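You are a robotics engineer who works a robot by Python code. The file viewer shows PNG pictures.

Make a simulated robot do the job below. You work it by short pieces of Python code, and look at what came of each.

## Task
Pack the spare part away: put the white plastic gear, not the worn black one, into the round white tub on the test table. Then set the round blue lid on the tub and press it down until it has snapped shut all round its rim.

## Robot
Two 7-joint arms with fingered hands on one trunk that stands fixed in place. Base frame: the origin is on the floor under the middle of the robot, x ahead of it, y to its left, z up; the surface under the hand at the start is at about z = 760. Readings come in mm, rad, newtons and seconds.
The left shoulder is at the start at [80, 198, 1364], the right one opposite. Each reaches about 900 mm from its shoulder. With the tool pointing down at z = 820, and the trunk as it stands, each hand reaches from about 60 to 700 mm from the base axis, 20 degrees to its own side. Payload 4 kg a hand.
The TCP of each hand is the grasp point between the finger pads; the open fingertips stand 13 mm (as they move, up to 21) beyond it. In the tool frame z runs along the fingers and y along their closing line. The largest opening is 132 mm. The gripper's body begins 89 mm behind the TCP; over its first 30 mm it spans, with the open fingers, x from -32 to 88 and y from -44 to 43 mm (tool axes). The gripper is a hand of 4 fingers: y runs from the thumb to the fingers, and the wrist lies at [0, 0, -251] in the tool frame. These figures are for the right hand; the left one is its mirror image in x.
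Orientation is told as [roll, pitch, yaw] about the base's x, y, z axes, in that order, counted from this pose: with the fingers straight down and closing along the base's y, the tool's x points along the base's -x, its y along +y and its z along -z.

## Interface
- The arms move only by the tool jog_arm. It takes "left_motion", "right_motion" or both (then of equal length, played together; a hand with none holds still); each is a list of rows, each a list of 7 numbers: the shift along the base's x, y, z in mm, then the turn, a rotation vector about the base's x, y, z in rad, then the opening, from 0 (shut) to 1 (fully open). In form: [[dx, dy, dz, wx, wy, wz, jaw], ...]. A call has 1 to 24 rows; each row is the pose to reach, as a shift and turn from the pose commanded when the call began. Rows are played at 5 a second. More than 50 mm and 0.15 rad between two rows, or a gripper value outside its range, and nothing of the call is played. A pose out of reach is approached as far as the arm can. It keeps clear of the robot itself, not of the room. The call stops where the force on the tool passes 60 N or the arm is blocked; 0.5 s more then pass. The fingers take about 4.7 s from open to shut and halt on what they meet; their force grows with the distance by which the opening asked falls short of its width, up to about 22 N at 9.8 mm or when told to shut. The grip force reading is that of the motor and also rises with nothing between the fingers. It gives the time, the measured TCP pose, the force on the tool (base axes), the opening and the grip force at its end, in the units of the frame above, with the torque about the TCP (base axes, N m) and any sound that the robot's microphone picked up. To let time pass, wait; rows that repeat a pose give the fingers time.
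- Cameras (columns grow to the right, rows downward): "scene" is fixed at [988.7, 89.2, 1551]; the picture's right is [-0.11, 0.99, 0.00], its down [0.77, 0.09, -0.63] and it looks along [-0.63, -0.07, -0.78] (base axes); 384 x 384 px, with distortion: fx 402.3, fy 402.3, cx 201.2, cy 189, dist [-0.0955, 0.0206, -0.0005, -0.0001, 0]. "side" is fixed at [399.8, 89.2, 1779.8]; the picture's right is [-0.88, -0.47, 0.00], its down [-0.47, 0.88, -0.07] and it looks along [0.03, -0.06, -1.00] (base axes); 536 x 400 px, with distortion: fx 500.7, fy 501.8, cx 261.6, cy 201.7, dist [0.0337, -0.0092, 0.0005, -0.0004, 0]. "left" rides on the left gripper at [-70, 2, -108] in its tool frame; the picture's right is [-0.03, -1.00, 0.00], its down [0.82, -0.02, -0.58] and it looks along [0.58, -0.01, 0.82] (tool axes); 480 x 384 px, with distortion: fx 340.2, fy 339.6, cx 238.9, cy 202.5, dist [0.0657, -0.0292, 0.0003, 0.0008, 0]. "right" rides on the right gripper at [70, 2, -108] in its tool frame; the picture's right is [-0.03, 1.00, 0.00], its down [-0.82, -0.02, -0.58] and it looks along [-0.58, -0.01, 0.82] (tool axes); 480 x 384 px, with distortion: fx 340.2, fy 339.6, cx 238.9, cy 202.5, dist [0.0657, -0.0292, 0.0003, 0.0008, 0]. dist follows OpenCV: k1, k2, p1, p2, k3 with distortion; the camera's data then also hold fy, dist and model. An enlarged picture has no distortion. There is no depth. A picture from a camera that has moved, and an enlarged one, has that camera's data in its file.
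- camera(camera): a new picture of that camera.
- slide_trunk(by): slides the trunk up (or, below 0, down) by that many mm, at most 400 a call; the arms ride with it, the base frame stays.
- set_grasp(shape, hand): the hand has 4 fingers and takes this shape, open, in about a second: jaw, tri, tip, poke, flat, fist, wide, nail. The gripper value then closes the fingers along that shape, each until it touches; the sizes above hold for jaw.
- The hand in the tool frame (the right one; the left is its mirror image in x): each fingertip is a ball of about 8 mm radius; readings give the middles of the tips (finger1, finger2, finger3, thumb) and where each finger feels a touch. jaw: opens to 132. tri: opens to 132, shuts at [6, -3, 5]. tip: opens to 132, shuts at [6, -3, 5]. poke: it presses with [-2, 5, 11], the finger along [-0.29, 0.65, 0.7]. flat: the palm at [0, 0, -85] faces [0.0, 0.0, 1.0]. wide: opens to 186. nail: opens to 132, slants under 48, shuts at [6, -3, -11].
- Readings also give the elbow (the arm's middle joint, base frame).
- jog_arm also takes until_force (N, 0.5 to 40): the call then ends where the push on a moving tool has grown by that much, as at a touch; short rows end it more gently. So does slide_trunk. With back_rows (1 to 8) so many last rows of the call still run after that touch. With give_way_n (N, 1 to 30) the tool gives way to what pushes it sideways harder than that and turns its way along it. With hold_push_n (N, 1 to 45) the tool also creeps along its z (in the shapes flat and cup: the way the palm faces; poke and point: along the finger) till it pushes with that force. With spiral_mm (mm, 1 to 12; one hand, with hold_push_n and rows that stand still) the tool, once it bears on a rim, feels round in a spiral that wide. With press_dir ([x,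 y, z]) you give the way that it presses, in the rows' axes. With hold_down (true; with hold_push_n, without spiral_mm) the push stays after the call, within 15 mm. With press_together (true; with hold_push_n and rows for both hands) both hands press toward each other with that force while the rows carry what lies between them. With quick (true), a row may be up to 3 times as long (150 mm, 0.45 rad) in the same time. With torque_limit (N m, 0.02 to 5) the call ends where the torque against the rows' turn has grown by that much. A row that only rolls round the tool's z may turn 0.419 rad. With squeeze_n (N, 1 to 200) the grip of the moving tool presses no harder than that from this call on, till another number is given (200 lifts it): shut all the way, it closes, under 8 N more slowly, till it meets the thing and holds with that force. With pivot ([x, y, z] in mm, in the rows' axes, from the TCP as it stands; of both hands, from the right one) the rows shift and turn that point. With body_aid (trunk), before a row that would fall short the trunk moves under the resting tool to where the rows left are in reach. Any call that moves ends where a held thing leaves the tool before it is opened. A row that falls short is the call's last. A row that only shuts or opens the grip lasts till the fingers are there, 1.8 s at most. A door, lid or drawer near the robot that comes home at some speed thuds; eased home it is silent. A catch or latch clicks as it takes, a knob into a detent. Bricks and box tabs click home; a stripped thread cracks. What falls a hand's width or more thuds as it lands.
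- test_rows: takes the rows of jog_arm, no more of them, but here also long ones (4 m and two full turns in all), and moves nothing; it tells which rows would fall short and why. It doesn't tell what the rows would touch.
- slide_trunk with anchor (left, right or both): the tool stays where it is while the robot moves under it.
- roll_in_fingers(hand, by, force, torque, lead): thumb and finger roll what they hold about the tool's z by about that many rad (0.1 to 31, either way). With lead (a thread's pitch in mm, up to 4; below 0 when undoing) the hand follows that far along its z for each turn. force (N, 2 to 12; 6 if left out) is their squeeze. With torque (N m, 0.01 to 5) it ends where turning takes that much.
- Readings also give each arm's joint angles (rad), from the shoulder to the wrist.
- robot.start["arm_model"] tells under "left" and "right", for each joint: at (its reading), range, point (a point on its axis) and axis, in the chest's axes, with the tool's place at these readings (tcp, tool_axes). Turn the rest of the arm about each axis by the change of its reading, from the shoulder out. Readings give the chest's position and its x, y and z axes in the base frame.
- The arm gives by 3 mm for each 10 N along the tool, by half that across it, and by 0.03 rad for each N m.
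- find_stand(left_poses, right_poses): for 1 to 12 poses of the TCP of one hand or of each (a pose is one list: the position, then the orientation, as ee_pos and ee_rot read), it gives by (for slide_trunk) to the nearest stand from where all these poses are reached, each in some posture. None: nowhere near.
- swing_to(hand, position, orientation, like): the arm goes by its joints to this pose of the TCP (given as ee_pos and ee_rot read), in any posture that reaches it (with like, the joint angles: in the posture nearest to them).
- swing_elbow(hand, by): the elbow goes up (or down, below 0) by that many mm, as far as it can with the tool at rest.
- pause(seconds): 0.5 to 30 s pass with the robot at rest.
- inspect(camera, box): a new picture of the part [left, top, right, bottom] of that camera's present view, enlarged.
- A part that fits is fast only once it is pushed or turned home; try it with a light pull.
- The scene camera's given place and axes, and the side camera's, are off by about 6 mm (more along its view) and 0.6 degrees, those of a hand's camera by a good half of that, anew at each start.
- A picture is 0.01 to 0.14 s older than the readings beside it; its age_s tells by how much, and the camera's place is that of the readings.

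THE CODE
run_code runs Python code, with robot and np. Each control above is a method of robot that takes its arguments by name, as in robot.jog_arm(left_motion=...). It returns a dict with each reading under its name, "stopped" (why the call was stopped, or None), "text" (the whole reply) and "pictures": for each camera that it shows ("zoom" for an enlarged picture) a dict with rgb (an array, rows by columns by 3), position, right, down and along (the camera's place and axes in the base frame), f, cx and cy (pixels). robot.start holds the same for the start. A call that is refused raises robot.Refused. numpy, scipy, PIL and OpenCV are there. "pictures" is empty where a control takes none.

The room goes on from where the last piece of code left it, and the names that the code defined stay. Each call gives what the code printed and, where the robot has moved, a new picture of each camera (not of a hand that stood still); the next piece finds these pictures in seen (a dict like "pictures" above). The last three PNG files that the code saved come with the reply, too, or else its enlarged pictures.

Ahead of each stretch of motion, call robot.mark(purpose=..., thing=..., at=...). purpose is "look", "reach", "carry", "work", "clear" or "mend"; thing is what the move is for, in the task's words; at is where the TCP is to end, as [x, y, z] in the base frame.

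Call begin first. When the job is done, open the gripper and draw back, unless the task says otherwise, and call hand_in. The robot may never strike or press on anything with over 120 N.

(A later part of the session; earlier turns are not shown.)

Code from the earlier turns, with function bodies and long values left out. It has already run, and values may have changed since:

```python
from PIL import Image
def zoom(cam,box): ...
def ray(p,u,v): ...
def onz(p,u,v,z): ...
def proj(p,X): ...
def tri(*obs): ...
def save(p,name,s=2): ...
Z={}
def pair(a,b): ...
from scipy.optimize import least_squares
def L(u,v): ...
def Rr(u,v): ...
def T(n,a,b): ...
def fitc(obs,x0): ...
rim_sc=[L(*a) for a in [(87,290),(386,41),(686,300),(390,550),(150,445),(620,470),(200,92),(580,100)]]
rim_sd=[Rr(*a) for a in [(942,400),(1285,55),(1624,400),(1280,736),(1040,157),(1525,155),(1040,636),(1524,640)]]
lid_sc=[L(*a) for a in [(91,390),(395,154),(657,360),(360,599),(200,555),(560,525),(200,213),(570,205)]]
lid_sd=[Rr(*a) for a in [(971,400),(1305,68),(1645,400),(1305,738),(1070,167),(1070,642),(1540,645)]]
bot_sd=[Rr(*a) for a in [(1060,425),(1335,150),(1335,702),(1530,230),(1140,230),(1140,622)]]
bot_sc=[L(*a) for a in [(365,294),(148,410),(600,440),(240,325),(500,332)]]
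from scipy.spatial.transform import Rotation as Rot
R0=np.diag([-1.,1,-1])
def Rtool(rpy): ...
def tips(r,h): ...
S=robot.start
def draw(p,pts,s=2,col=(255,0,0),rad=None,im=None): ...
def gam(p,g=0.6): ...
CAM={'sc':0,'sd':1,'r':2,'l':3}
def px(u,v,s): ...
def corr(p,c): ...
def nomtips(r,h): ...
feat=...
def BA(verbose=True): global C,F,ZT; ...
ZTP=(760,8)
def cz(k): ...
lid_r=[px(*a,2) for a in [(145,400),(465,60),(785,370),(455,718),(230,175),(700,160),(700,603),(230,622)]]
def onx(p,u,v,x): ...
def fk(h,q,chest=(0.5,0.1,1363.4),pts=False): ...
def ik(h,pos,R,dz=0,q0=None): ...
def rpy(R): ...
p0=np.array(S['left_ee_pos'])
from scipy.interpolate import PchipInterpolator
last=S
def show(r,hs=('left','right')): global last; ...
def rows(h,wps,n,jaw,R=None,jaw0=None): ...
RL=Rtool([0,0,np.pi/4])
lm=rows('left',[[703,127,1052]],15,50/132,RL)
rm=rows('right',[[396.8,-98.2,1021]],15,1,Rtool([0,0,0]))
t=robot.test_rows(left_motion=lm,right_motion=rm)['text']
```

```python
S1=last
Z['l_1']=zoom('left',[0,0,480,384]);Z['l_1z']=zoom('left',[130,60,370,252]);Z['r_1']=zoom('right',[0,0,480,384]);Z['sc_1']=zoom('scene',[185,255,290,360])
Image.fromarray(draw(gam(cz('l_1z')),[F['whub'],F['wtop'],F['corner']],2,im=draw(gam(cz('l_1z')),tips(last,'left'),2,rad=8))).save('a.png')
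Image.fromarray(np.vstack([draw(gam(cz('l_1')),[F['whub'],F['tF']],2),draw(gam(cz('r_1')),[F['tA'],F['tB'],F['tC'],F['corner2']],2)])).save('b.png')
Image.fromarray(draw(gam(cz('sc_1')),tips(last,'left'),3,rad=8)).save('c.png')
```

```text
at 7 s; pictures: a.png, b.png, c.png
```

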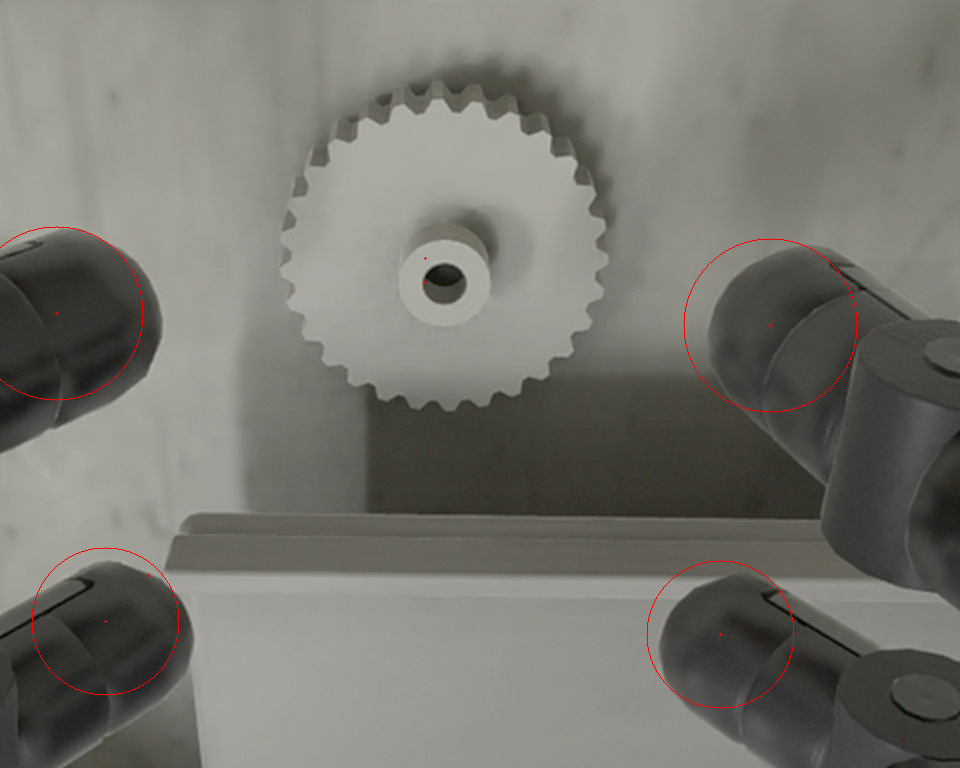

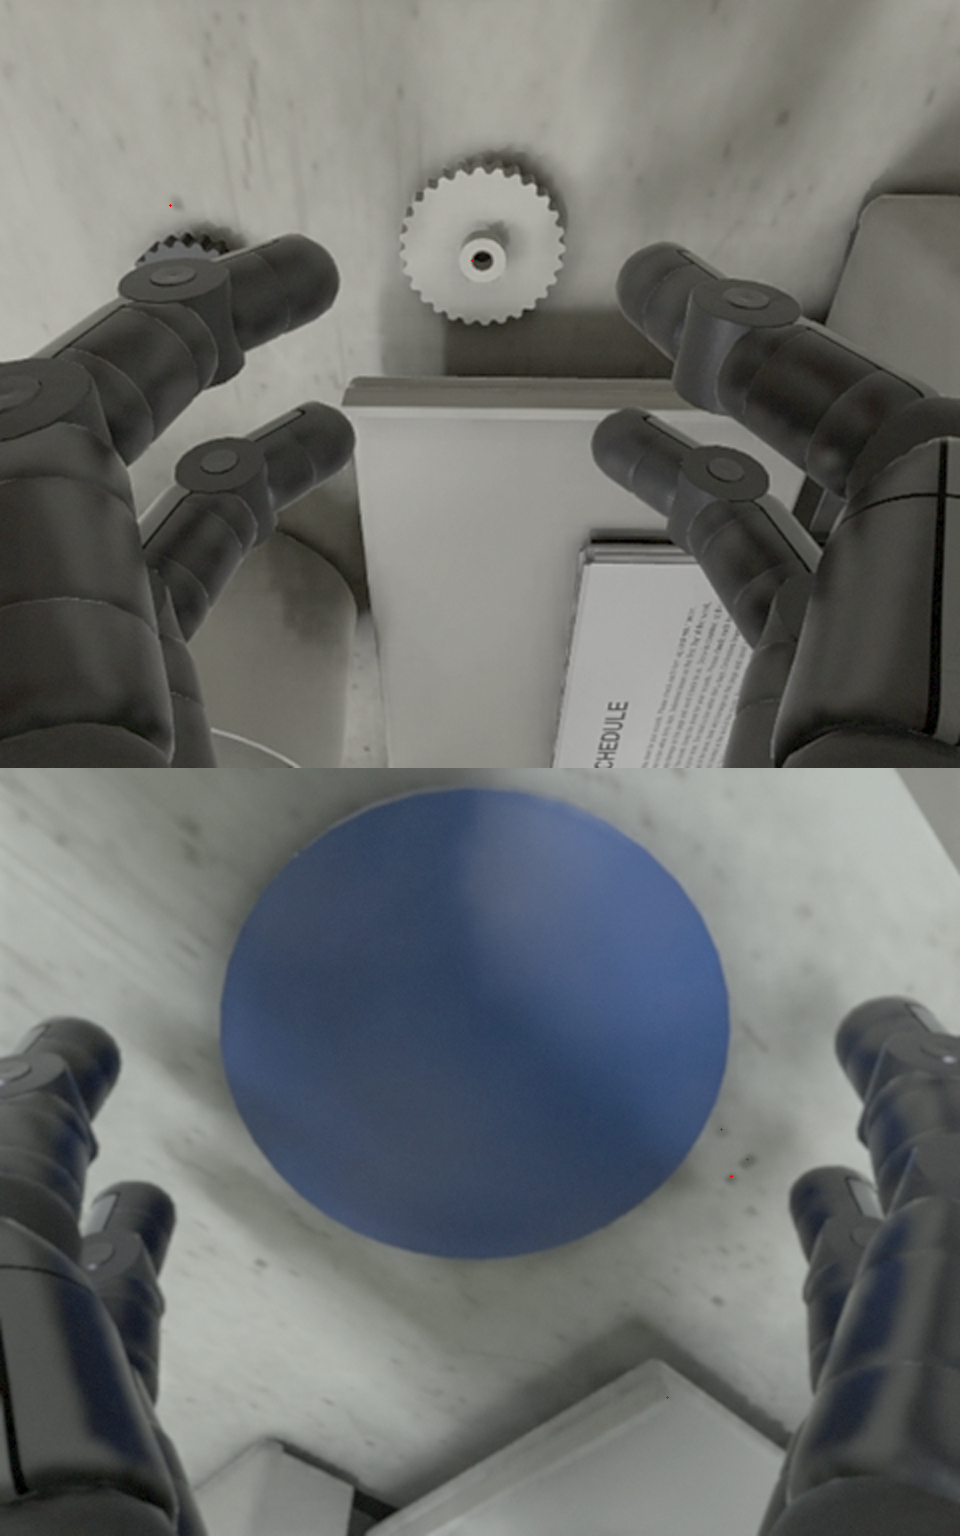

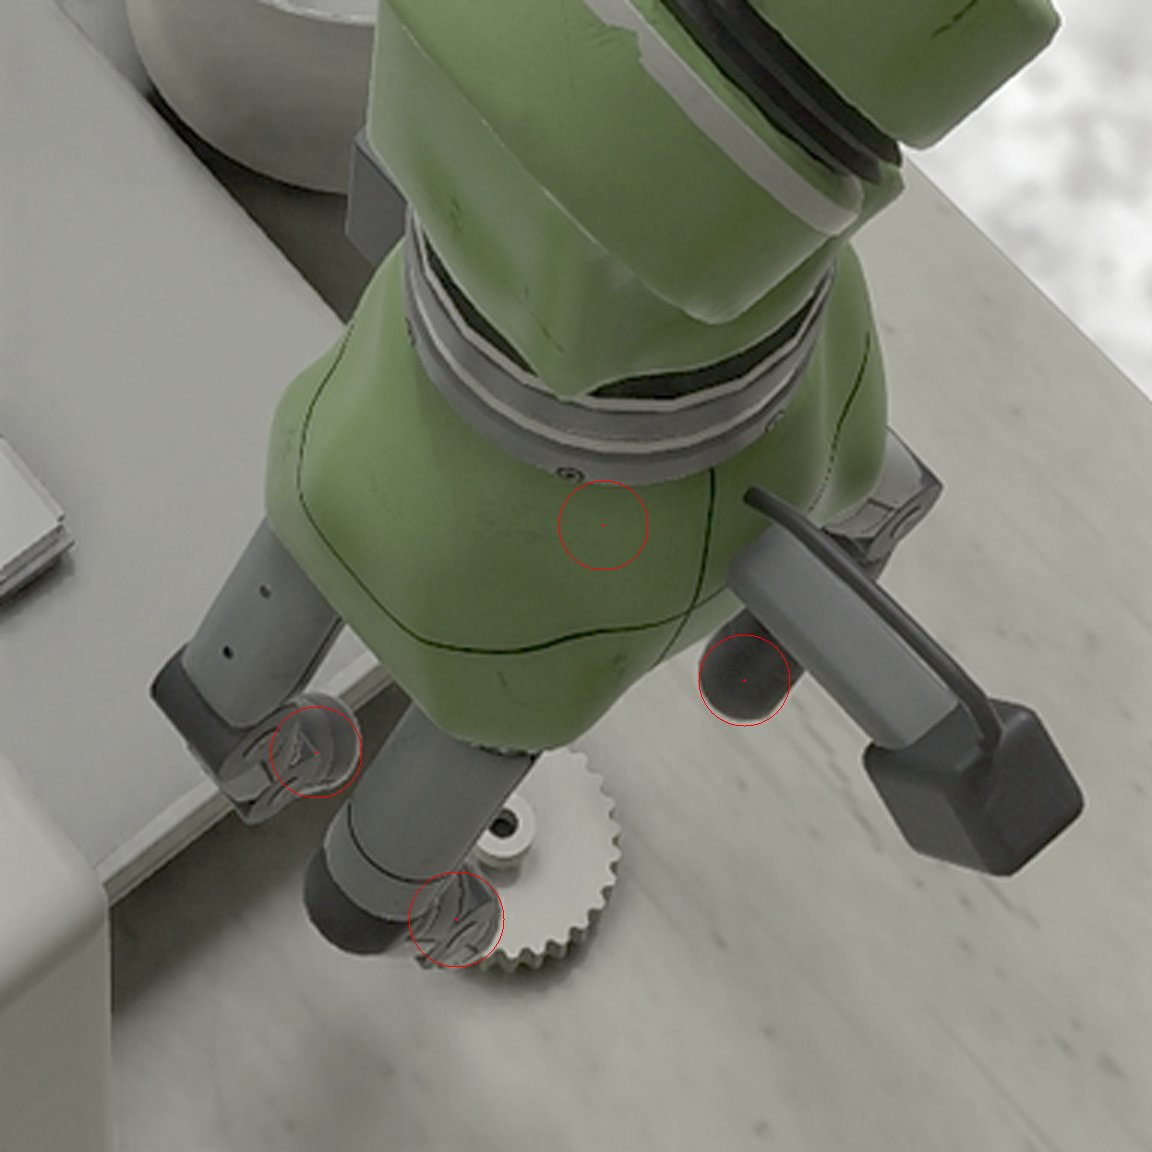

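```python
def toolcam(p,r,h):
    R=Rtool(r[h+'_ee_rot']);return R.T@(p['position']-r[h+'_ee_pos']),R.T@np.stack([p['right'],p['down'],p['along']],1)
np.set_printoptions(precision=3)
for k,r_,h in (('l_full',S,'left'),('l_1',S1,'left'),('r_full',S,'right'),('r_1',S1,'right')): print(k,*toolcam(Z[k],r_,h))
np.set_printoptions(precision=2)
MB={h:Rot.from_matrix(np.mean([toolcam(Z[h[0]+'_full'],S,h)[1],toolcam(Z[h[0]+'_1'],S1,h)[1]],0)).as_matrix() for h in ('left','right')}
MP={'left':np.array([-70,2,-108.]),'right':np.array([70,2,-108.])}
poses={} # name -> hand, pos, R
def addpose(n,h,rs,p):
    R=Rtool(rs[0][h+'_ee_rot']);ps=[np.array(r[h+'_ee_pos']) for r in rs]+[p['position']-R@MP[h]]
    poses[n]=(h,np.mean(ps,0),R)
addpose('L0','left',[S],Z['l_full']);addpose('R0','right',[S],Z['r_full']);addpose('L1','left',[S1],Z['l_1']);addpose('R1','right',[S1],Z['r_1'])
picpose={'l_full':'L0','r_full':'R0','r_lid':'R0','r_tub':'R0','l_1':'L1','l_1z':'L1','r_1':'R1'}
def tt(h,i,w=132):
    y=w/2+8;t=np.array([[18,y,5],[-18,y,5],[-18,-y,5],[18,-y,5]],float)[i]
    if h=='left':t[0]*=-1
    return t
known2=[('sc_R',px(1040,862,3),'R0',tt('right',0),1),('sc_R',px(1005,994,3),'R0',tt('right',1),1),('sc_R',px(200,929,3),'R0',tt('right',2),1),('sc_R',px(257,801,3),'R0',tt('right',3),1),
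('sc_L',px(982,1019,3),'L0',tt('left',0),1),('sc_L',px(139,954,3),'L0',tt('left',3),1),
('sd_L',px(424,257,2),'L0',tt('left',3),1),('sd_L',px(680,389,2),'L0',tt('left',2),1),('sd_lid',px(599,467,2),'R0',tt('right',1),1),('sd_lid',px(852,597,2),'R0',tt('right',0),1),
('sc_1',px(745,675,3),'L1',tt('left',0,50.2),.7)]
for i,uv in enumerate([(1325,411),(1244,654),(203,675),(110,439)]): known2.append(('r_full',px(*uv,3),'R0',tt('right',i),.6))
for i,uv in enumerate([(97,414),(182,658),(1233,676),(1326,437)]): known2.append(('l_full',px(*uv,3),'L0',tt('left',i),.6))
for i,uv in enumerate([(74,314),(119,635),(735,647),(796,331)]): known2.append(('l_1z',px(*uv,2),'L1',tt('left',i,50.2),.4))
feat['whub'].append(('l_1z',px(444.5,283,2),.2));feat['wtop'].append(('l_1z',px(444,261,2),.4));feat['tF'].append(('l_1',px(176,204,2),.5))
feat['tA'].append(('r_1',px(747,1161-768,2),.4));feat['tB'].append(('r_1',px(731,1178-768,2),.4));feat['tC'].append(('r_1',px(722,1131-768,2),.4))
def camof(k,c,dp):
    ci=CAM[k.split('_')[0]];p=Z[k]
    if ci>=2:
        h,pos,R=poseof(picpose[k],dp);p=dict(p);p['position']=pos+R@MP[h];p['right'],p['down'],p['along']=(R@MB[h]).T
    return corr(p,c[ci])
def poseof(n,dp):
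    h,pos,R=poses[n];d=dp.get(n,np.zeros(6));return h,pos+d[:3],Rot.from_rotvec(d[3:]*.001).as_matrix()@R
circ={'rim':([527.5,84.5,840,54],[('sc_tub',rim_sc),('sd_tub',rim_sd)]),'floor':([527.5,84.5,763,47],[('sc_tub',bot_sc),('sd_tub',bot_sd)]),
'lid':([397,-98,770,57.5],[('sc_lid',lid_sc),('sd_lid',lid_sd),('r_lid',lid_r),('r_1',[px(u,v-768,2) for u,v in [(220,1030),(475,788),(731,1030),(475,1259),(296,857)]])])}
def BA2(verbose=False):
    global C,F,ZT,DP,CI
    names=list(feat);pn=list(poses);cn=list(circ)
    X0=[F[n] if n in F else tri(*[(Z[k],*uv) for k,uv,s in feat[n]])[0] for n in names]
    def un(x):
        c=x[:24].reshape(4,6)*[1,1,1,.01,.01,.01];a=25+6*len(pn);b=a+4*len(cn)
        return c,x[24],dict(zip(pn,x[25:a].reshape(-1,6))),dict(zip(cn,x[a:b].reshape(-1,4))),dict(zip(names,x[b:].reshape(-1,3)))
    def res(x):
        c,zt,dp,ci,Xs=un(x);r=[];cache={}
        def cam(k):
            if k not in cache: cache[k]=camof(k,c,dp)
            return cache[k]
        def rr(k,uv,X,s):
            o,d=ray(cam(k),*uv);e=X-o;return list((e-d*(e@d))/s)
        for i in range(4): r+=list(c[i]/((1 if i<2 else .55)*np.array([4,4,6,.007,.007,.007])))
        for n in pn: r+=list(dp[n]/[.7,.7,.7,1.5,1.5,1.5])
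        for k,uv,n,t,s in known2:
            h,pos,R=poseof(n,dp);r+=rr(k,uv,pos+R@t,s)
        for n in names:
            for k,uv,s in feat[n]: r+=rr(k,uv,Xs[n],s)
            if n[0]=='t': r.append((Xs[n][2]-zt)/.3)
        for n in cn:
            for k,pts in circ[n][1]:
                for uv in pts: r.append((np.hypot(*(onz(cam(k),*uv,ci[n][2])[:2]-ci[n][:2]))-ci[n][3])/.5)
        r.append((zt-ZTP[0])/ZTP[1])
        return np.array(r)
    s=least_squares(res,np.r_[(C*[1,1,1,100,100,100]).ravel(),ZT,np.zeros(6*len(pn)),np.ravel([circ[n][0] for n in cn]),np.ravel(X0)],loss='soft_l1',f_scale=2,max_nfev=15)
    C,ZT,DP,CI,F=un(s.x)
    print('C',C*[1,1,1,57.3,57.3,57.3],'zt',ZT,'cost',s.cost);print(CI)
    for n in pn: print(n,poseof(n,DP)[1],DP[n])
BA2()
def cz(k): return camof(k,C,DP)
h,pos,R=poseof('L1',DP)
for n in ('whub','wtop'): print(n,F[n],R.T@(F[n]-pos))
for uv in ((166,571),(820,578)): print('tray edge',R.T@(onz(cz('l_1z'),*px(*uv,2),797.3)-pos))
def ontoolx(k,uv,x):
    h,pos,R=poseof(picpose[k],DP);o,d=ray(cz(k),*uv);o=R.T@(o-pos);d=R.T@d;return o+d*(x-o[0])/d[0]
for n,uv,x in (('dip1',(174,276),-26),('dipT',(746,298),-26),('dip2',(218,461),10),('dip3',(724,469),10),('pip1',(8,388),-27)): print(n,ontoolx('l_1',px(*uv,2),x))
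```

```text
l_full [ -70.     3.1 -106.6] [[-0.026  0.816  0.577]
 [-1.    -0.021 -0.014]
 [ 0.001 -0.577  0.817]]
l_1 [ -70.068    1.294 -108.203] [[-0.024  0.815  0.579]
 [-1.    -0.019 -0.015]
 [-0.001 -0.579  0.815]]
r_full [  71.691    0.4   -108.572] [[-0.026 -0.817 -0.576]
 [ 1.    -0.021 -0.016]
 [ 0.001 -0.576  0.817]]
r_1 [  69.608    0.8   -108.43 ] [[-0.025 -0.816 -0.578]
 [ 1.    -0.021 -0.014]
 [-0.    -0.578  0.816]]
C [[ 3.8   0.01  4.67  0.16  0.42 -0.19]
 [-2.58  0.4   4.14  0.26  0.07  0.25]
 [-0.28 -0.7  -3.92  0.08  0.18  0.04]
 [ 0.61 -0.66 -2.49  0.13  0.08  0.08]] zt 760.0624295957308 cost 25.18725334635162
{'rim': array([527.81,  84.22, 839.54,  54.18]), 'floor': array([527.91,  84.  , 762.46,  47.35]), 'lid': array([396.  , -99.15, 769.43,  57.73])}
L0 [ 356.49  153.16 1017.94] [-0.01  0.21 -0.06 -0.   -0.07  0.1 ]
R0 [ 368.29 -123.09 1017.87] [-0.27 -0.19  0.18  0.57  0.16  0.13]
L1 [704.09 126.81 831.91] [ 0.12 -0.06 -0.19 -0.07 -0.03 -0.02]
R1 [395.84 -98.7  802.68] [ 0.15 -0.1   0.16  0.06 -0.06  0.02]
whub [704.91 125.23 773.79] [ 0.53 -1.58 58.13]
wtop [705.06 125.3  766.63] [ 0.38 -1.61 65.29]
tray edge [30.76 33.63 34.55]
tray edge [ 30.04 -51.01  34.72]
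dip1 [-26.    46.87 -11.65]
dipT [-26.   -40.23 -15.02]
dip2 [ 10.    46.79 -12.59]
dip3 [ 10.   -45.95 -12.34]
pip1 [-27.    53.77 -44.23]
at 7 s; pictures: none, as the robot has not moved
```

```python
Z['sc_2']=zoom('scene',[150,165,200,215])
Image.fromarray(draw(gam(cz('sc_2')),tips(last,'right'),3,rad=8)).save('a.png')
Z['sc_3']=zoom('scene',[193,300,243,350])
Image.fromarray(draw(gam(cz('sc_3')),tips(last,'left'),3,rad=8)).save('b.png')
save(gam(zoom('side',[60,110,150,177])),'c.png')
```

```text
at 7 s; pictures: a.png, b.png, c.png
```

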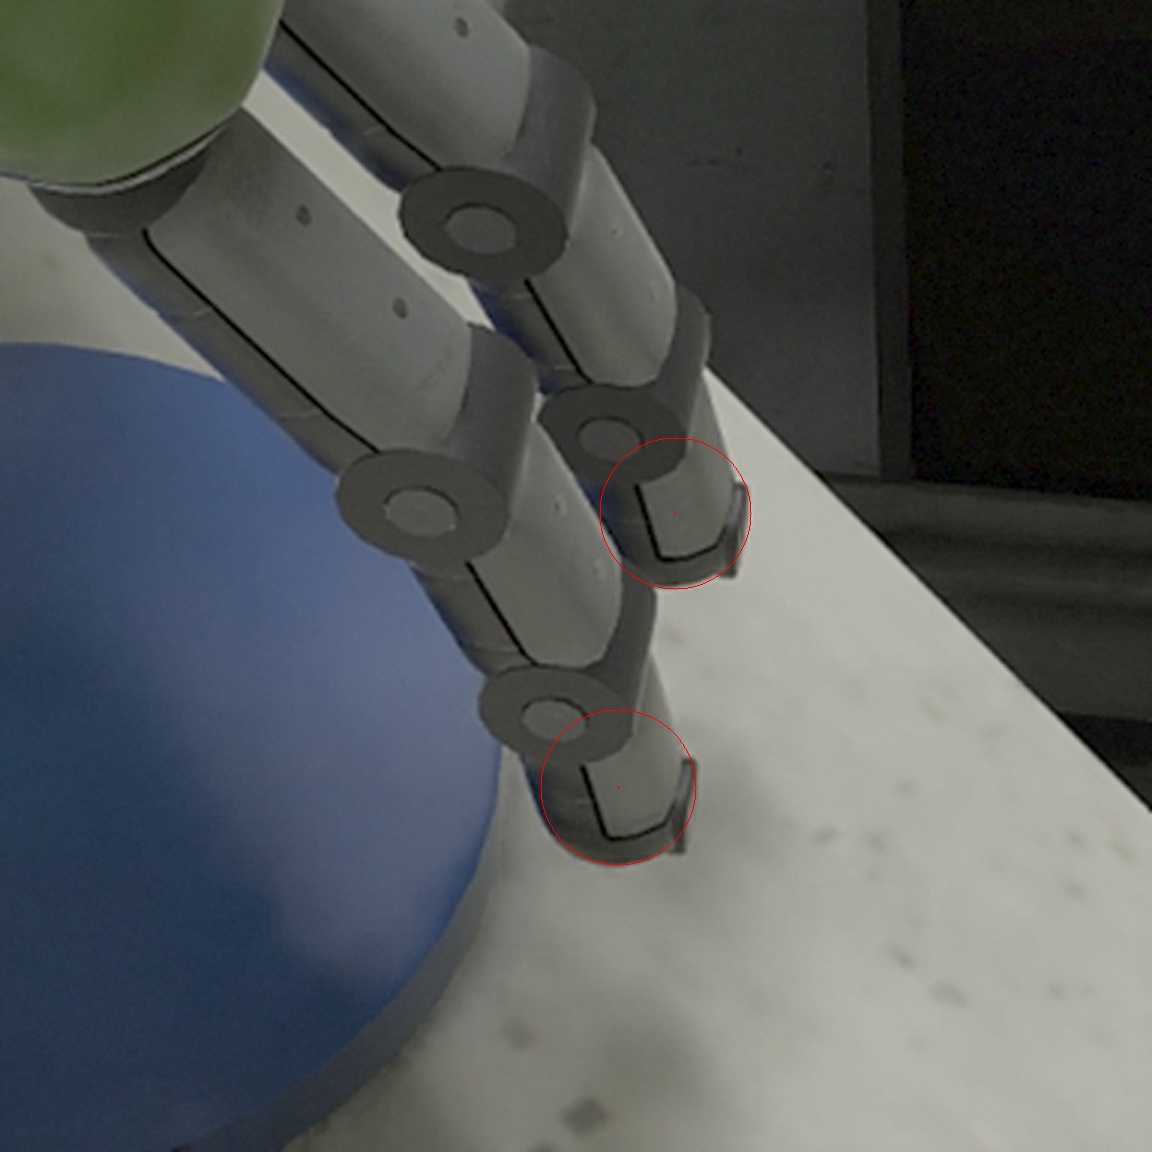

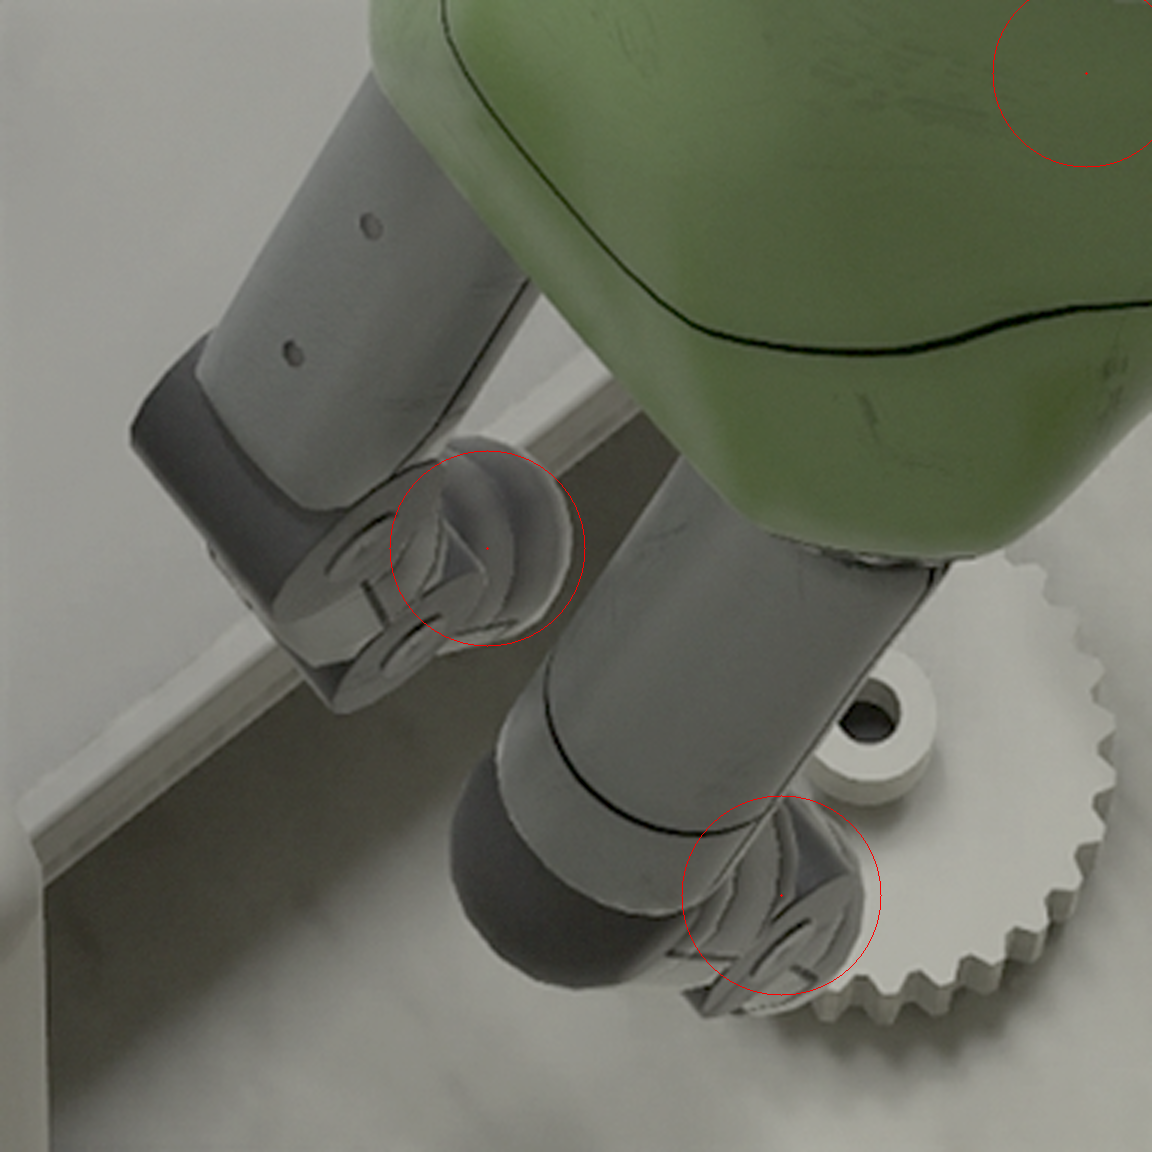

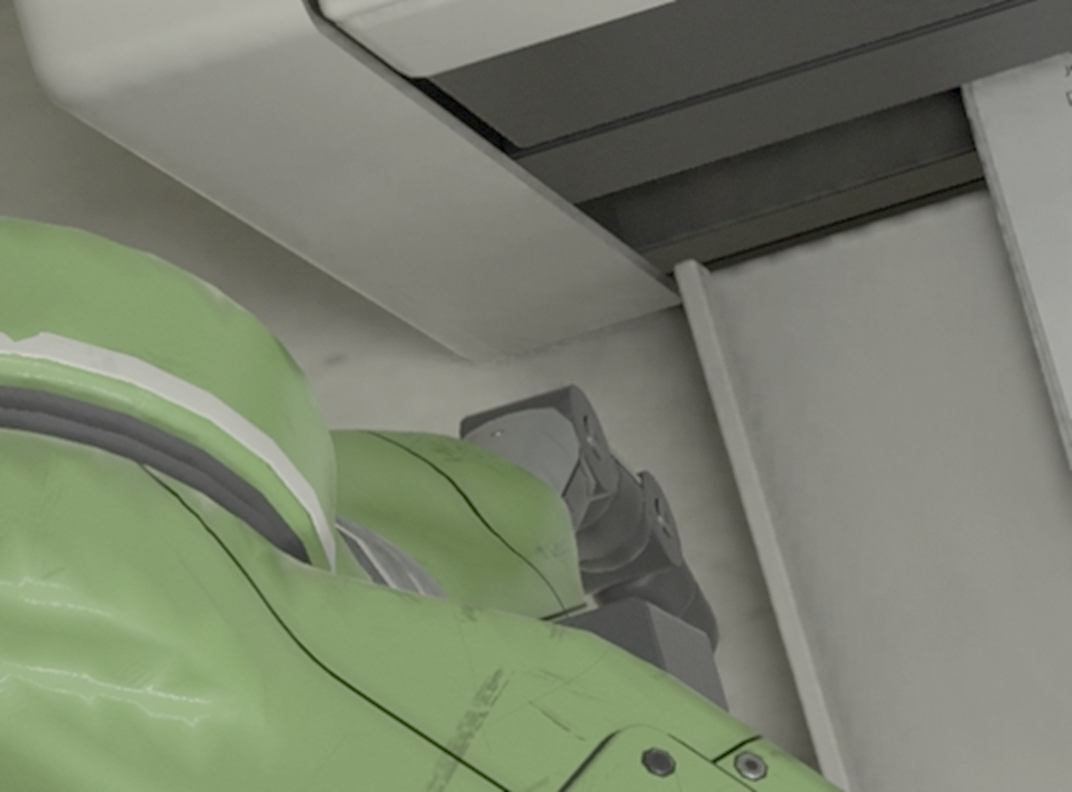

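```python
G=(F['whub']+F['wtop'])/2
tg=G-RL@np.array([18,0,0]);tg[2]=785
last['left_ee_pos']=poseof('L1',DP)[1]
lm=rows('left',[[tg[0]-2,tg[1]-2,808],tg],7,24/132,RL)
t=robot.test_rows(left_motion=lm+[lm[-1][:2]+[lm[-1][2]-8]+lm[-1][3:]])['text'];print(tg,t)
if t.startswith('every'):
    robot.mark(purpose='reach',thing='white plastic gear',at=[float(tg[0]),float(tg[1]),781])
    r=show(robot.jog_arm(left_motion=lm),('left',))
    S2=last
    Z['l_2']=zoom('left',[150,110,330,254]);addpose('L2','left',[S2],Z['l_2']);picpose['l_2']='L2'
    h,pos,R=poseof('L2',DP)
    Image.fromarray(draw(gam(cz('l_2')),[F['whub'],F['wtop']],2,im=draw(gam(cz('l_2')),[pos+R@tt('left',i,r['left_gripper_width']) for i in range(4)],2,rad=8))).save('a.png')
```

```text
[717.71 138.   785.  ] every row is in reach
left fingertips at the last pose, as now bent (base frame): [[706.0, 174.0, 772.0], [680.0, 148.0, 772.0], [727.0, 102.0, 771.0], [752.0, 128.0, 771.0]]
t 9.1 stopped None
   left_ee_pos: [717.6, 138.8, 785.6]
   left_ee_rot: [-0.003, 0.001, 0.791]
   left_force: [0.4, -0.1, 0.2]
   left_torque: [-0.02, 0.03, -0.03]
   left_gripper_width: 25.0
   left_grip_force: 0.0
   left_shape: jaw
   left_fingertips: [[-18.2, 19.9, 5.9], [18.0, 20.6, 4.1], [16.9, -19.8, 4.3], [-18.1, -20.6, 4.9]]
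   left_joint angles: [-0.091, 1.349, -0.145, 0.339, 2.548, 1.869, -1.285]
   left_elbow: [412.6, 168.1, 1083.3]
   left joints allow a turn about the tool's z of: [1.745, -4.189]
   trunk travel left (down, up): [-553.0, 287.0]
   chest position: [4.0, 0.5, 1147.3]
at 9 s; pictures: scene, left, side, a.png
```

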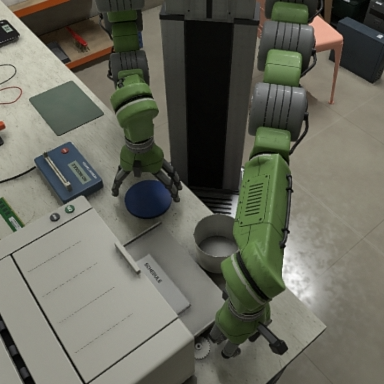

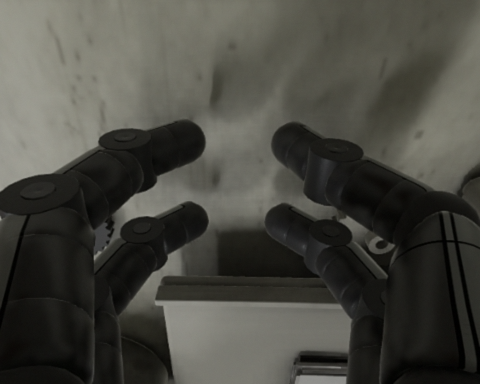

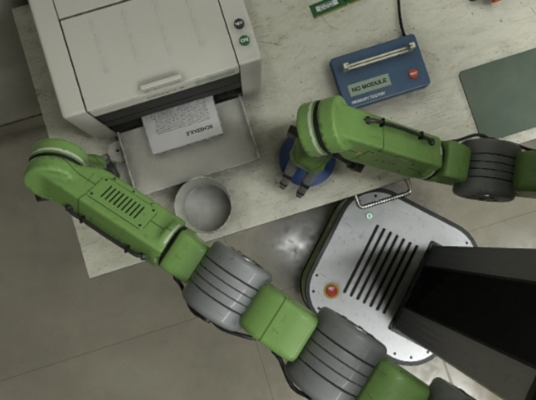

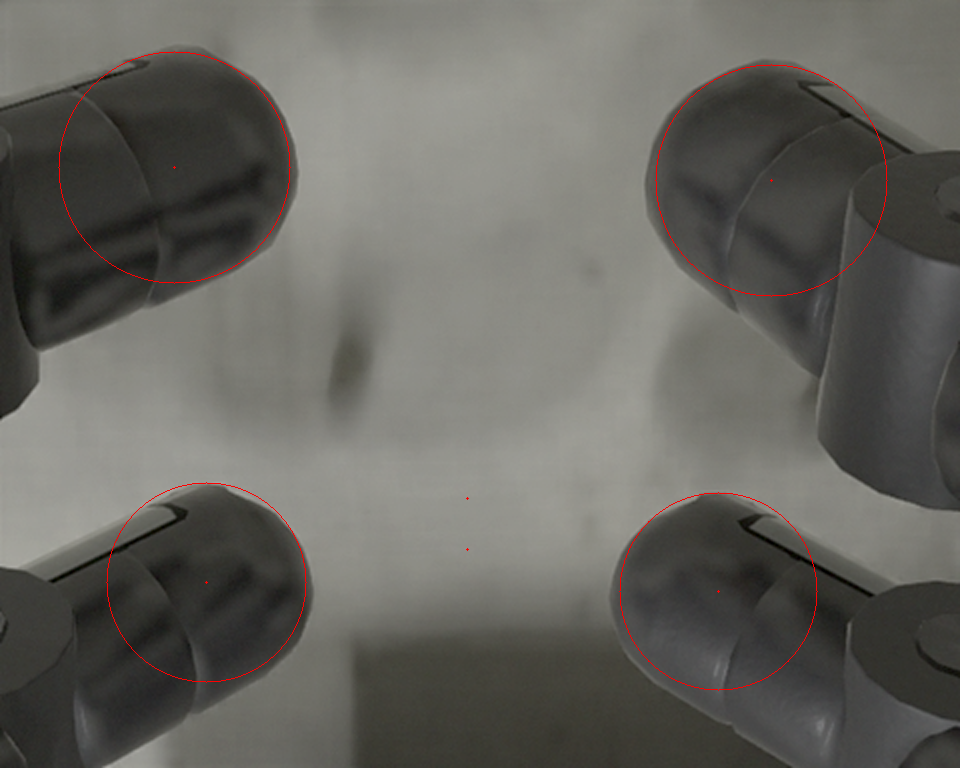

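```python
print(r['text'])
Z['l_2b']=zoom('left',[300,160,480,304]);picpose['l_2b']='L2'
Z['sc_4']=zoom('scene',[175,315,239,379]);Z['sd_4']=zoom('side',[75,120,165,187])
save(gam(Z['l_2b']),'a.png');save(pair(gam(Z['sc_4']),gam(Z['sd_4'])),'b.png')
```

```text
time_s: 9.1
left_ee_pos: [717.6, 138.8, 785.6]
left_ee_rot: [-0.003, 0.001, 0.791]
left_force: [0.4, -0.1, 0.2]
left_torque: [-0.02, 0.03, -0.03]
left_gripper_width: 25.0
left_grip_force: 0.0
left_shape: jaw
left_fingertips: [[-18.2, 19.9, 5.9], [18.0, 20.6, 4.1], [16.9, -19.8, 4.3], [-18.1, -20.6, 4.9]]
left_joint angles: [-0.091, 1.349, -0.145, 0.339, 2.548, 1.869, -1.285]
left_elbow: [412.6, 168.1, 1083.3]
right_ee_pos: [395.3, -98.0, 801.8]
right_ee_rot: [0.0, 0.001, 0.0]
right_force: [-0.5, -1.1, -0.4]
right_torque: [-0.04, 0.0, -0.03]
right_gripper_width: 131.8
right_grip_force: 0.1
right_shape: jaw
right_fingertips: [[18.6, 74.0, 5.1], [-18.1, 73.5, 5.0], [-18.3, -74.5, 5.8], [17.7, -74.2, 5.5]]
right_joint angles: [-0.307, -0.721, 1.611, 1.173, 1.843, 2.864, 0.579]
right_elbow: [119.1, -183.9, 944.1]
left joints allow a turn about the tool's z of: [1.745, -4.189]
trunk travel left (down, up): [-553.0, 287.0]
chest position: [4.0, 0.5, 1147.3]
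chest axes: [[1.0, 0.0, -0.0028], [0.0, 1.0, 0.0], [0.0028, 0.0, 1.0]]
at 9 s; pictures: a.png, b.png
```

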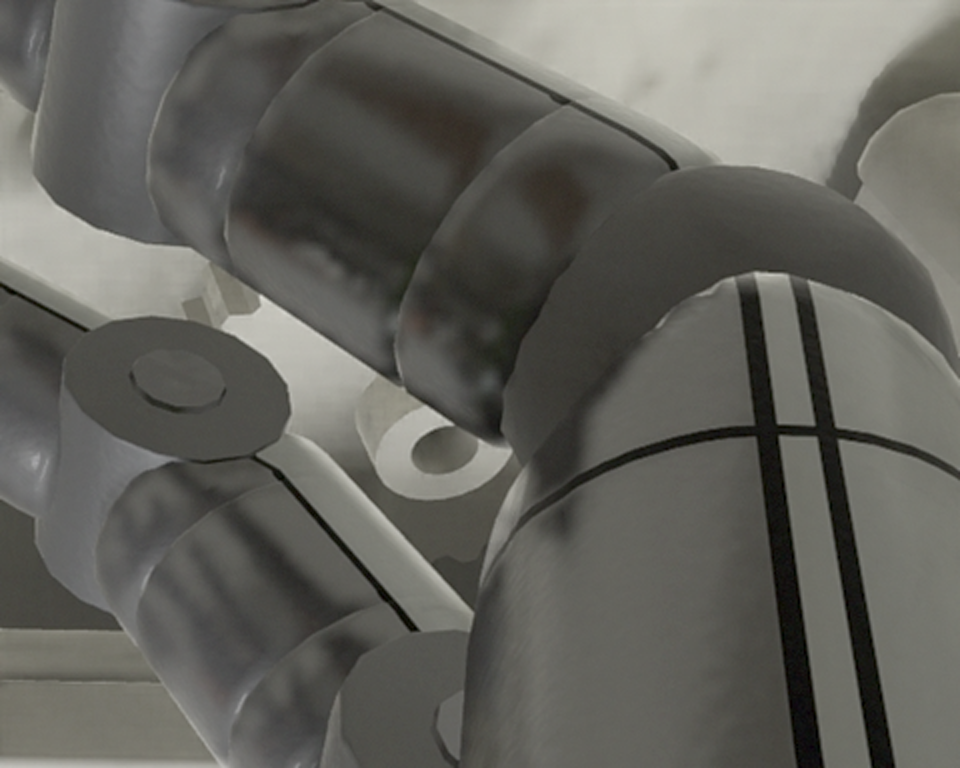

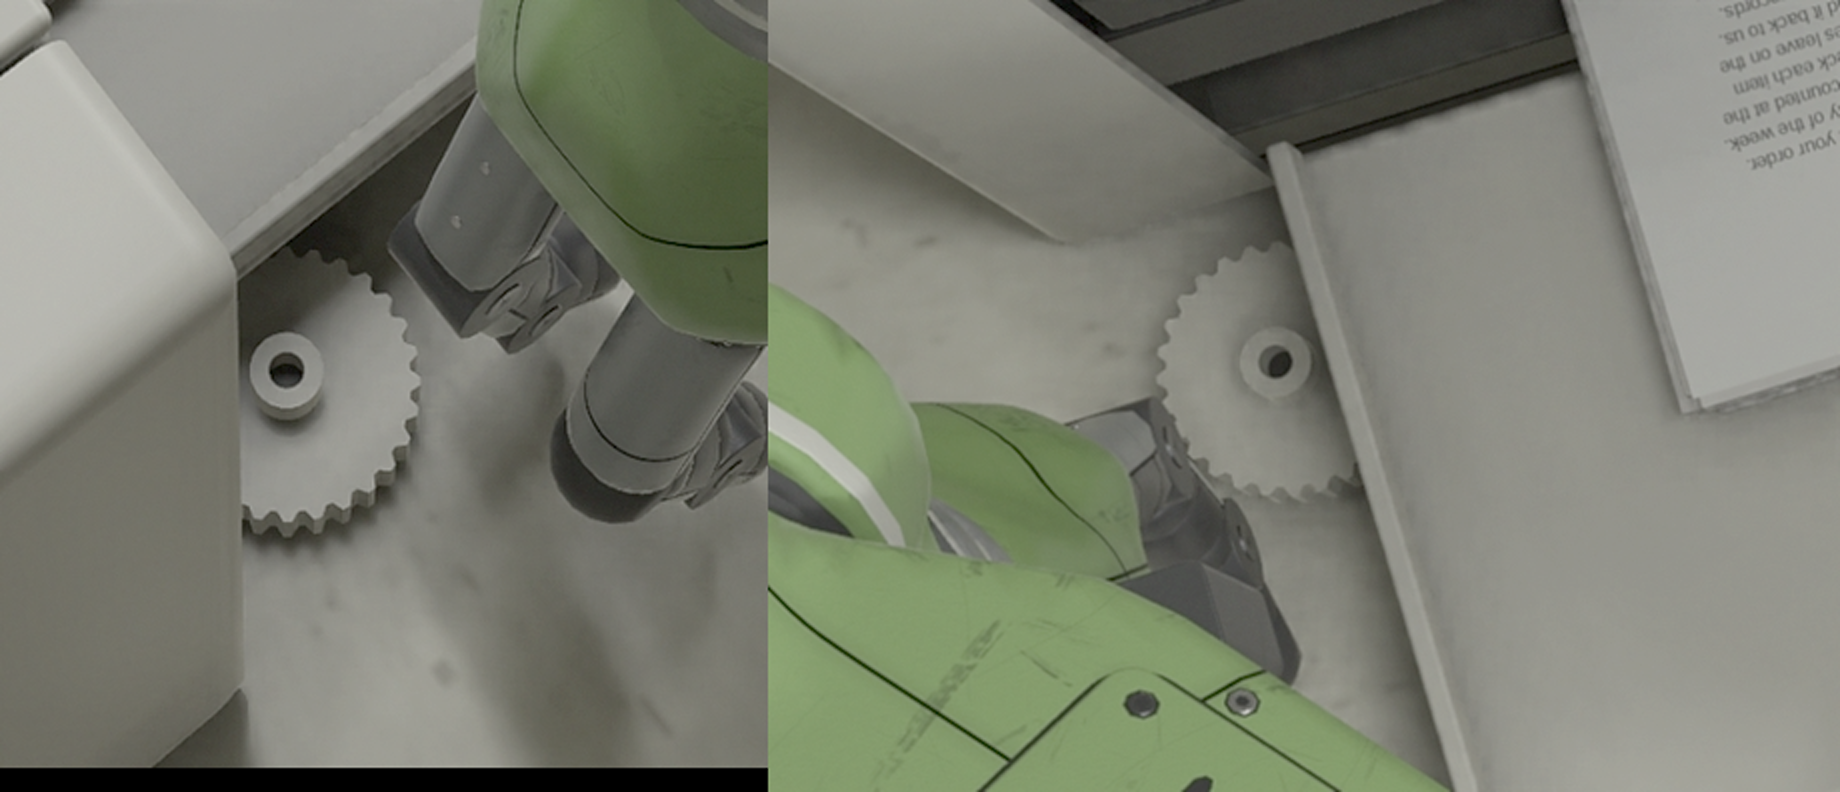

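```python
G2,e=tri((cz('sc_4'),*L(286,369)),(cz('sd_4'),*Rr(1275,361)),(cz('l_2b'),*px(444,451,2)));print(G2,e)
U=np.array([1,-1,0])/2**.5;N=np.array([1,1,0])/2**.5
def un(X): return np.array([(X-G)@U,(X-G)@N,X[2]])
print('gear',un(G2))
X,e=tri((cz('sc_4'),*L(243,688)),(cz('sd_4'),*Rr(1062,241)));print('corner foot',X,un(X),e)
for uv in ((1062,241),(1270,187)): print('foot',un(onz(cz('sd_4'),*Rr(*uv),760)),un(onz(cz('sd_4'),*Rr(*uv),766)))
print('tray end',un(onz(cz('sd_4'),*Rr(1267,148),797.3)))
print(un(F['pr1']),un(F['pr2']),un(F['bhub']),un(F['corner']))
for uv in ((862,208),(880,195),(955,197),(828,318)): print(un(onz(cz('l_1'),*px(*uv,2),760)),un(onz(cz('l_1'),*px(*uv,2),766)))
q1=np.array(S1['left_joint angles']);q2=np.array(S2['left_joint angles'])
for t in np.linspace(0,1,6): print(fk('left',q1+(q2-q1)*t,np.array([4,.4,1147.3]))[0])
print(np.array(lm))
```

```text
[741.54  65.91 774.52] [np.float64(0.11815625296956499), np.float64(0.2776151208454709), np.float64(0.231917821606979)]
gear [ 67.82 -16.13 774.52]
corner foot [787.97  64.49 762.55] [101.66  15.7  762.55] [np.float64(0.031161595171926182), np.float64(0.03116159517190205)]
foot [102.41  16.32 760.  ] [100.69  14.81 766.  ]
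foot [100.79 -20.63 760.  ] [ 99.08 -21.92 766.  ]
tray end [ 96.61 -29.99 797.3 ]
[100.89 -24.74 952.35] [102.25  13.15 953.44] [-80.12 -17.22 771.82] [-35.76 -31.63 796.84]
[101.64  10.88 760.  ] [ 98.18  12.91 766.  ]
[105.23  14.46 760.  ] [101.65  16.37 766.  ]
[125.41  14.3  760.  ] [121.16  16.22 766.  ]
[102.83 -22.27 760.  ] [ 99.33 -19.14 766.  ]
[704.14 127.06 835.56]
[708.9  130.34 825.71]
[712.76 133.2  816.07]
[715.65 135.66 806.66]
[717.55 137.73 797.48]
[718.43 139.45 788.53]
[[  1.66   1.28  -2.22   0.     0.     0.     0.18]
 [  5.58   4.32  -8.16   0.     0.     0.     0.18]
 [  9.74   7.59 -16.76   0.     0.     0.     0.18]
 [ 12.02   9.58 -26.68   0.     0.     0.     0.18]
 [ 13.15  10.7  -36.43   0.     0.     0.     0.18]
 [ 13.58  11.14 -43.93   0.     0.     0.     0.18]
 [ 13.62  11.18 -46.91   0.     0.     0.     0.18]]
at 9 s; pictures: none, as the robot has not moved
```

```python
def leanR(aU,aN):
    z=np.tan(np.radians(aU))*U+np.tan(np.radians(aN))*N+[0,0,-1];z/=np.linalg.norm(z)
    ax=np.cross([0,0,-1],z);return Rot.from_rotvec(ax/np.linalg.norm(ax)*np.arcsin(np.linalg.norm(ax))).as_matrix()@RL
def UN(u,n,z):
    X=G+u*U+n*N;X[2]=z;return X
RH=leanR(2,4)
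hook=UN(85.3,-16,776.3)-RH@tt('left',2,115)
print(hook,[un(hook+RH@tt('left',i,115)) for i in range(4)])
last['left_ee_pos']=tg.copy()
pre=hook+[0,0,20]
lm=rows('left',[tg+(pre-tg)*[.15,.15,.7],pre],6,115/132,RH)
t=robot.test_rows(left_motion=lm+[lm[-1][:2]+[lm[-1][2]-22]+lm[-1][3:]])['text'];print(t)
if t.startswith('every'):
    robot.mark(purpose='mend',thing='white plastic gear',at=[float(a) for a in hook])
    r=show(robot.jog_arm(left_motion=lm),('left',))
```

```text
[720.07 112.57 780.26] [array([-45.66,  20.07, 774.25]), array([-45.62, -15.84, 771.74]), array([ 85.3, -16. , 776.3]), array([ 85.26,  19.91, 778.81])]
every row is in reach
left fingertips at the last pose, as now bent (base frame): [[718.0, 140.0, 773.0], [692.0, 114.0, 771.0], [720.0, 86.0, 772.0], [746.0, 111.0, 775.0]]
t 10.7 stopped None
   left_ee_pos: [719.2, 111.7, 799.0]
   left_ee_rot: [-0.024, -0.073, 0.784]
   left_force: [-0.6, -1.1, 0.9]
   left_torque: [0.03, 0.02, 0.02]
   left_gripper_width: 114.6
   left_grip_force: 0.1
   left_shape: jaw
   left_fingertips: [[-18.2, 66.1, 4.6], [17.5, 65.9, 5.0], [18.3, -66.1, 4.9], [-17.9, -65.1, 4.9]]
   left_joint angles: [-0.15, 1.138, -0.017, 0.623, 2.4, 2.066, -1.34]
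   left_elbow: [396.2, 150.1, 1034.1]
   left joints allow a turn about the tool's z of: [1.745, -4.363]
   trunk travel left (down, up): [-553.0, 287.0]
   chest position: [3.9, 0.2, 1146.9]
at 11 s; pictures: scene, left, side
```

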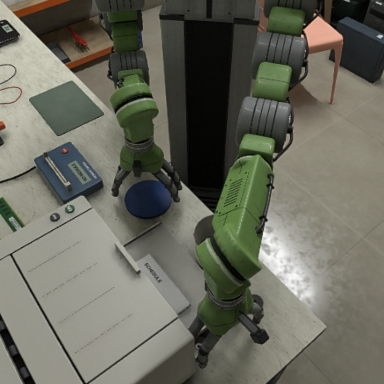

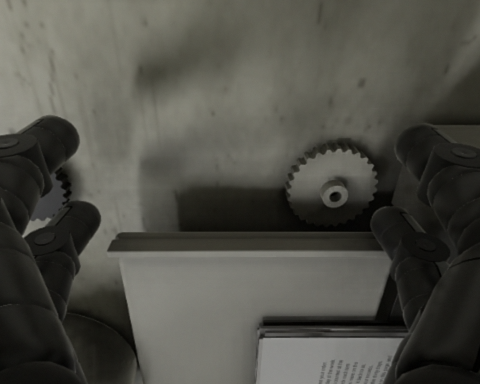

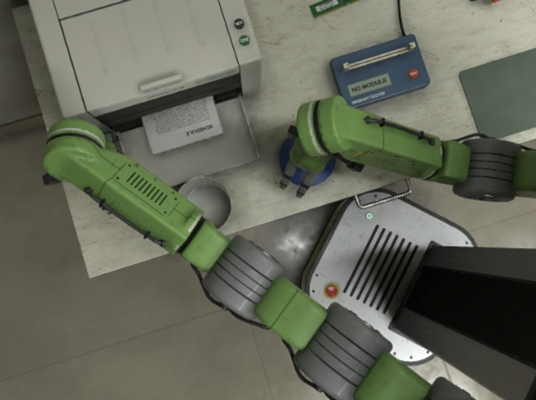

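```python
cnt=[2]
def handpic(h,box):
    cnt[0]+=1;k=f'{h[0]}_{cnt[0]}';n=f'{h[0].upper()}{cnt[0]}'
    Z[k]=zoom(h,box);addpose(n,h,[last],Z[k]);picpose[k]=n
    return k,poses[n][1],poses[n][2]
k,pos,R=handpic('left',[260,110,460,270])
T4=[pos+R@tt('left',i,last['left_gripper_width']) for i in range(4)]
print(pos,[un(t) for t in T4])
Image.fromarray(draw(gam(cz(k)),[G2],2,im=draw(gam(cz(k)),T4,2,rad=8))).save('a.png')
save(gam(zoom('side',[75,120,165,187])),'b.png')
```

```text
[719.14 111.11 798.93] [array([-45.11,  18.52, 793.7 ]), array([-45.16, -17.39, 791.07]), array([ 85.4, -17.8, 794.2]), array([ 85.45,  18.11, 796.82])]
at 11 s; pictures: a.png, b.png
```

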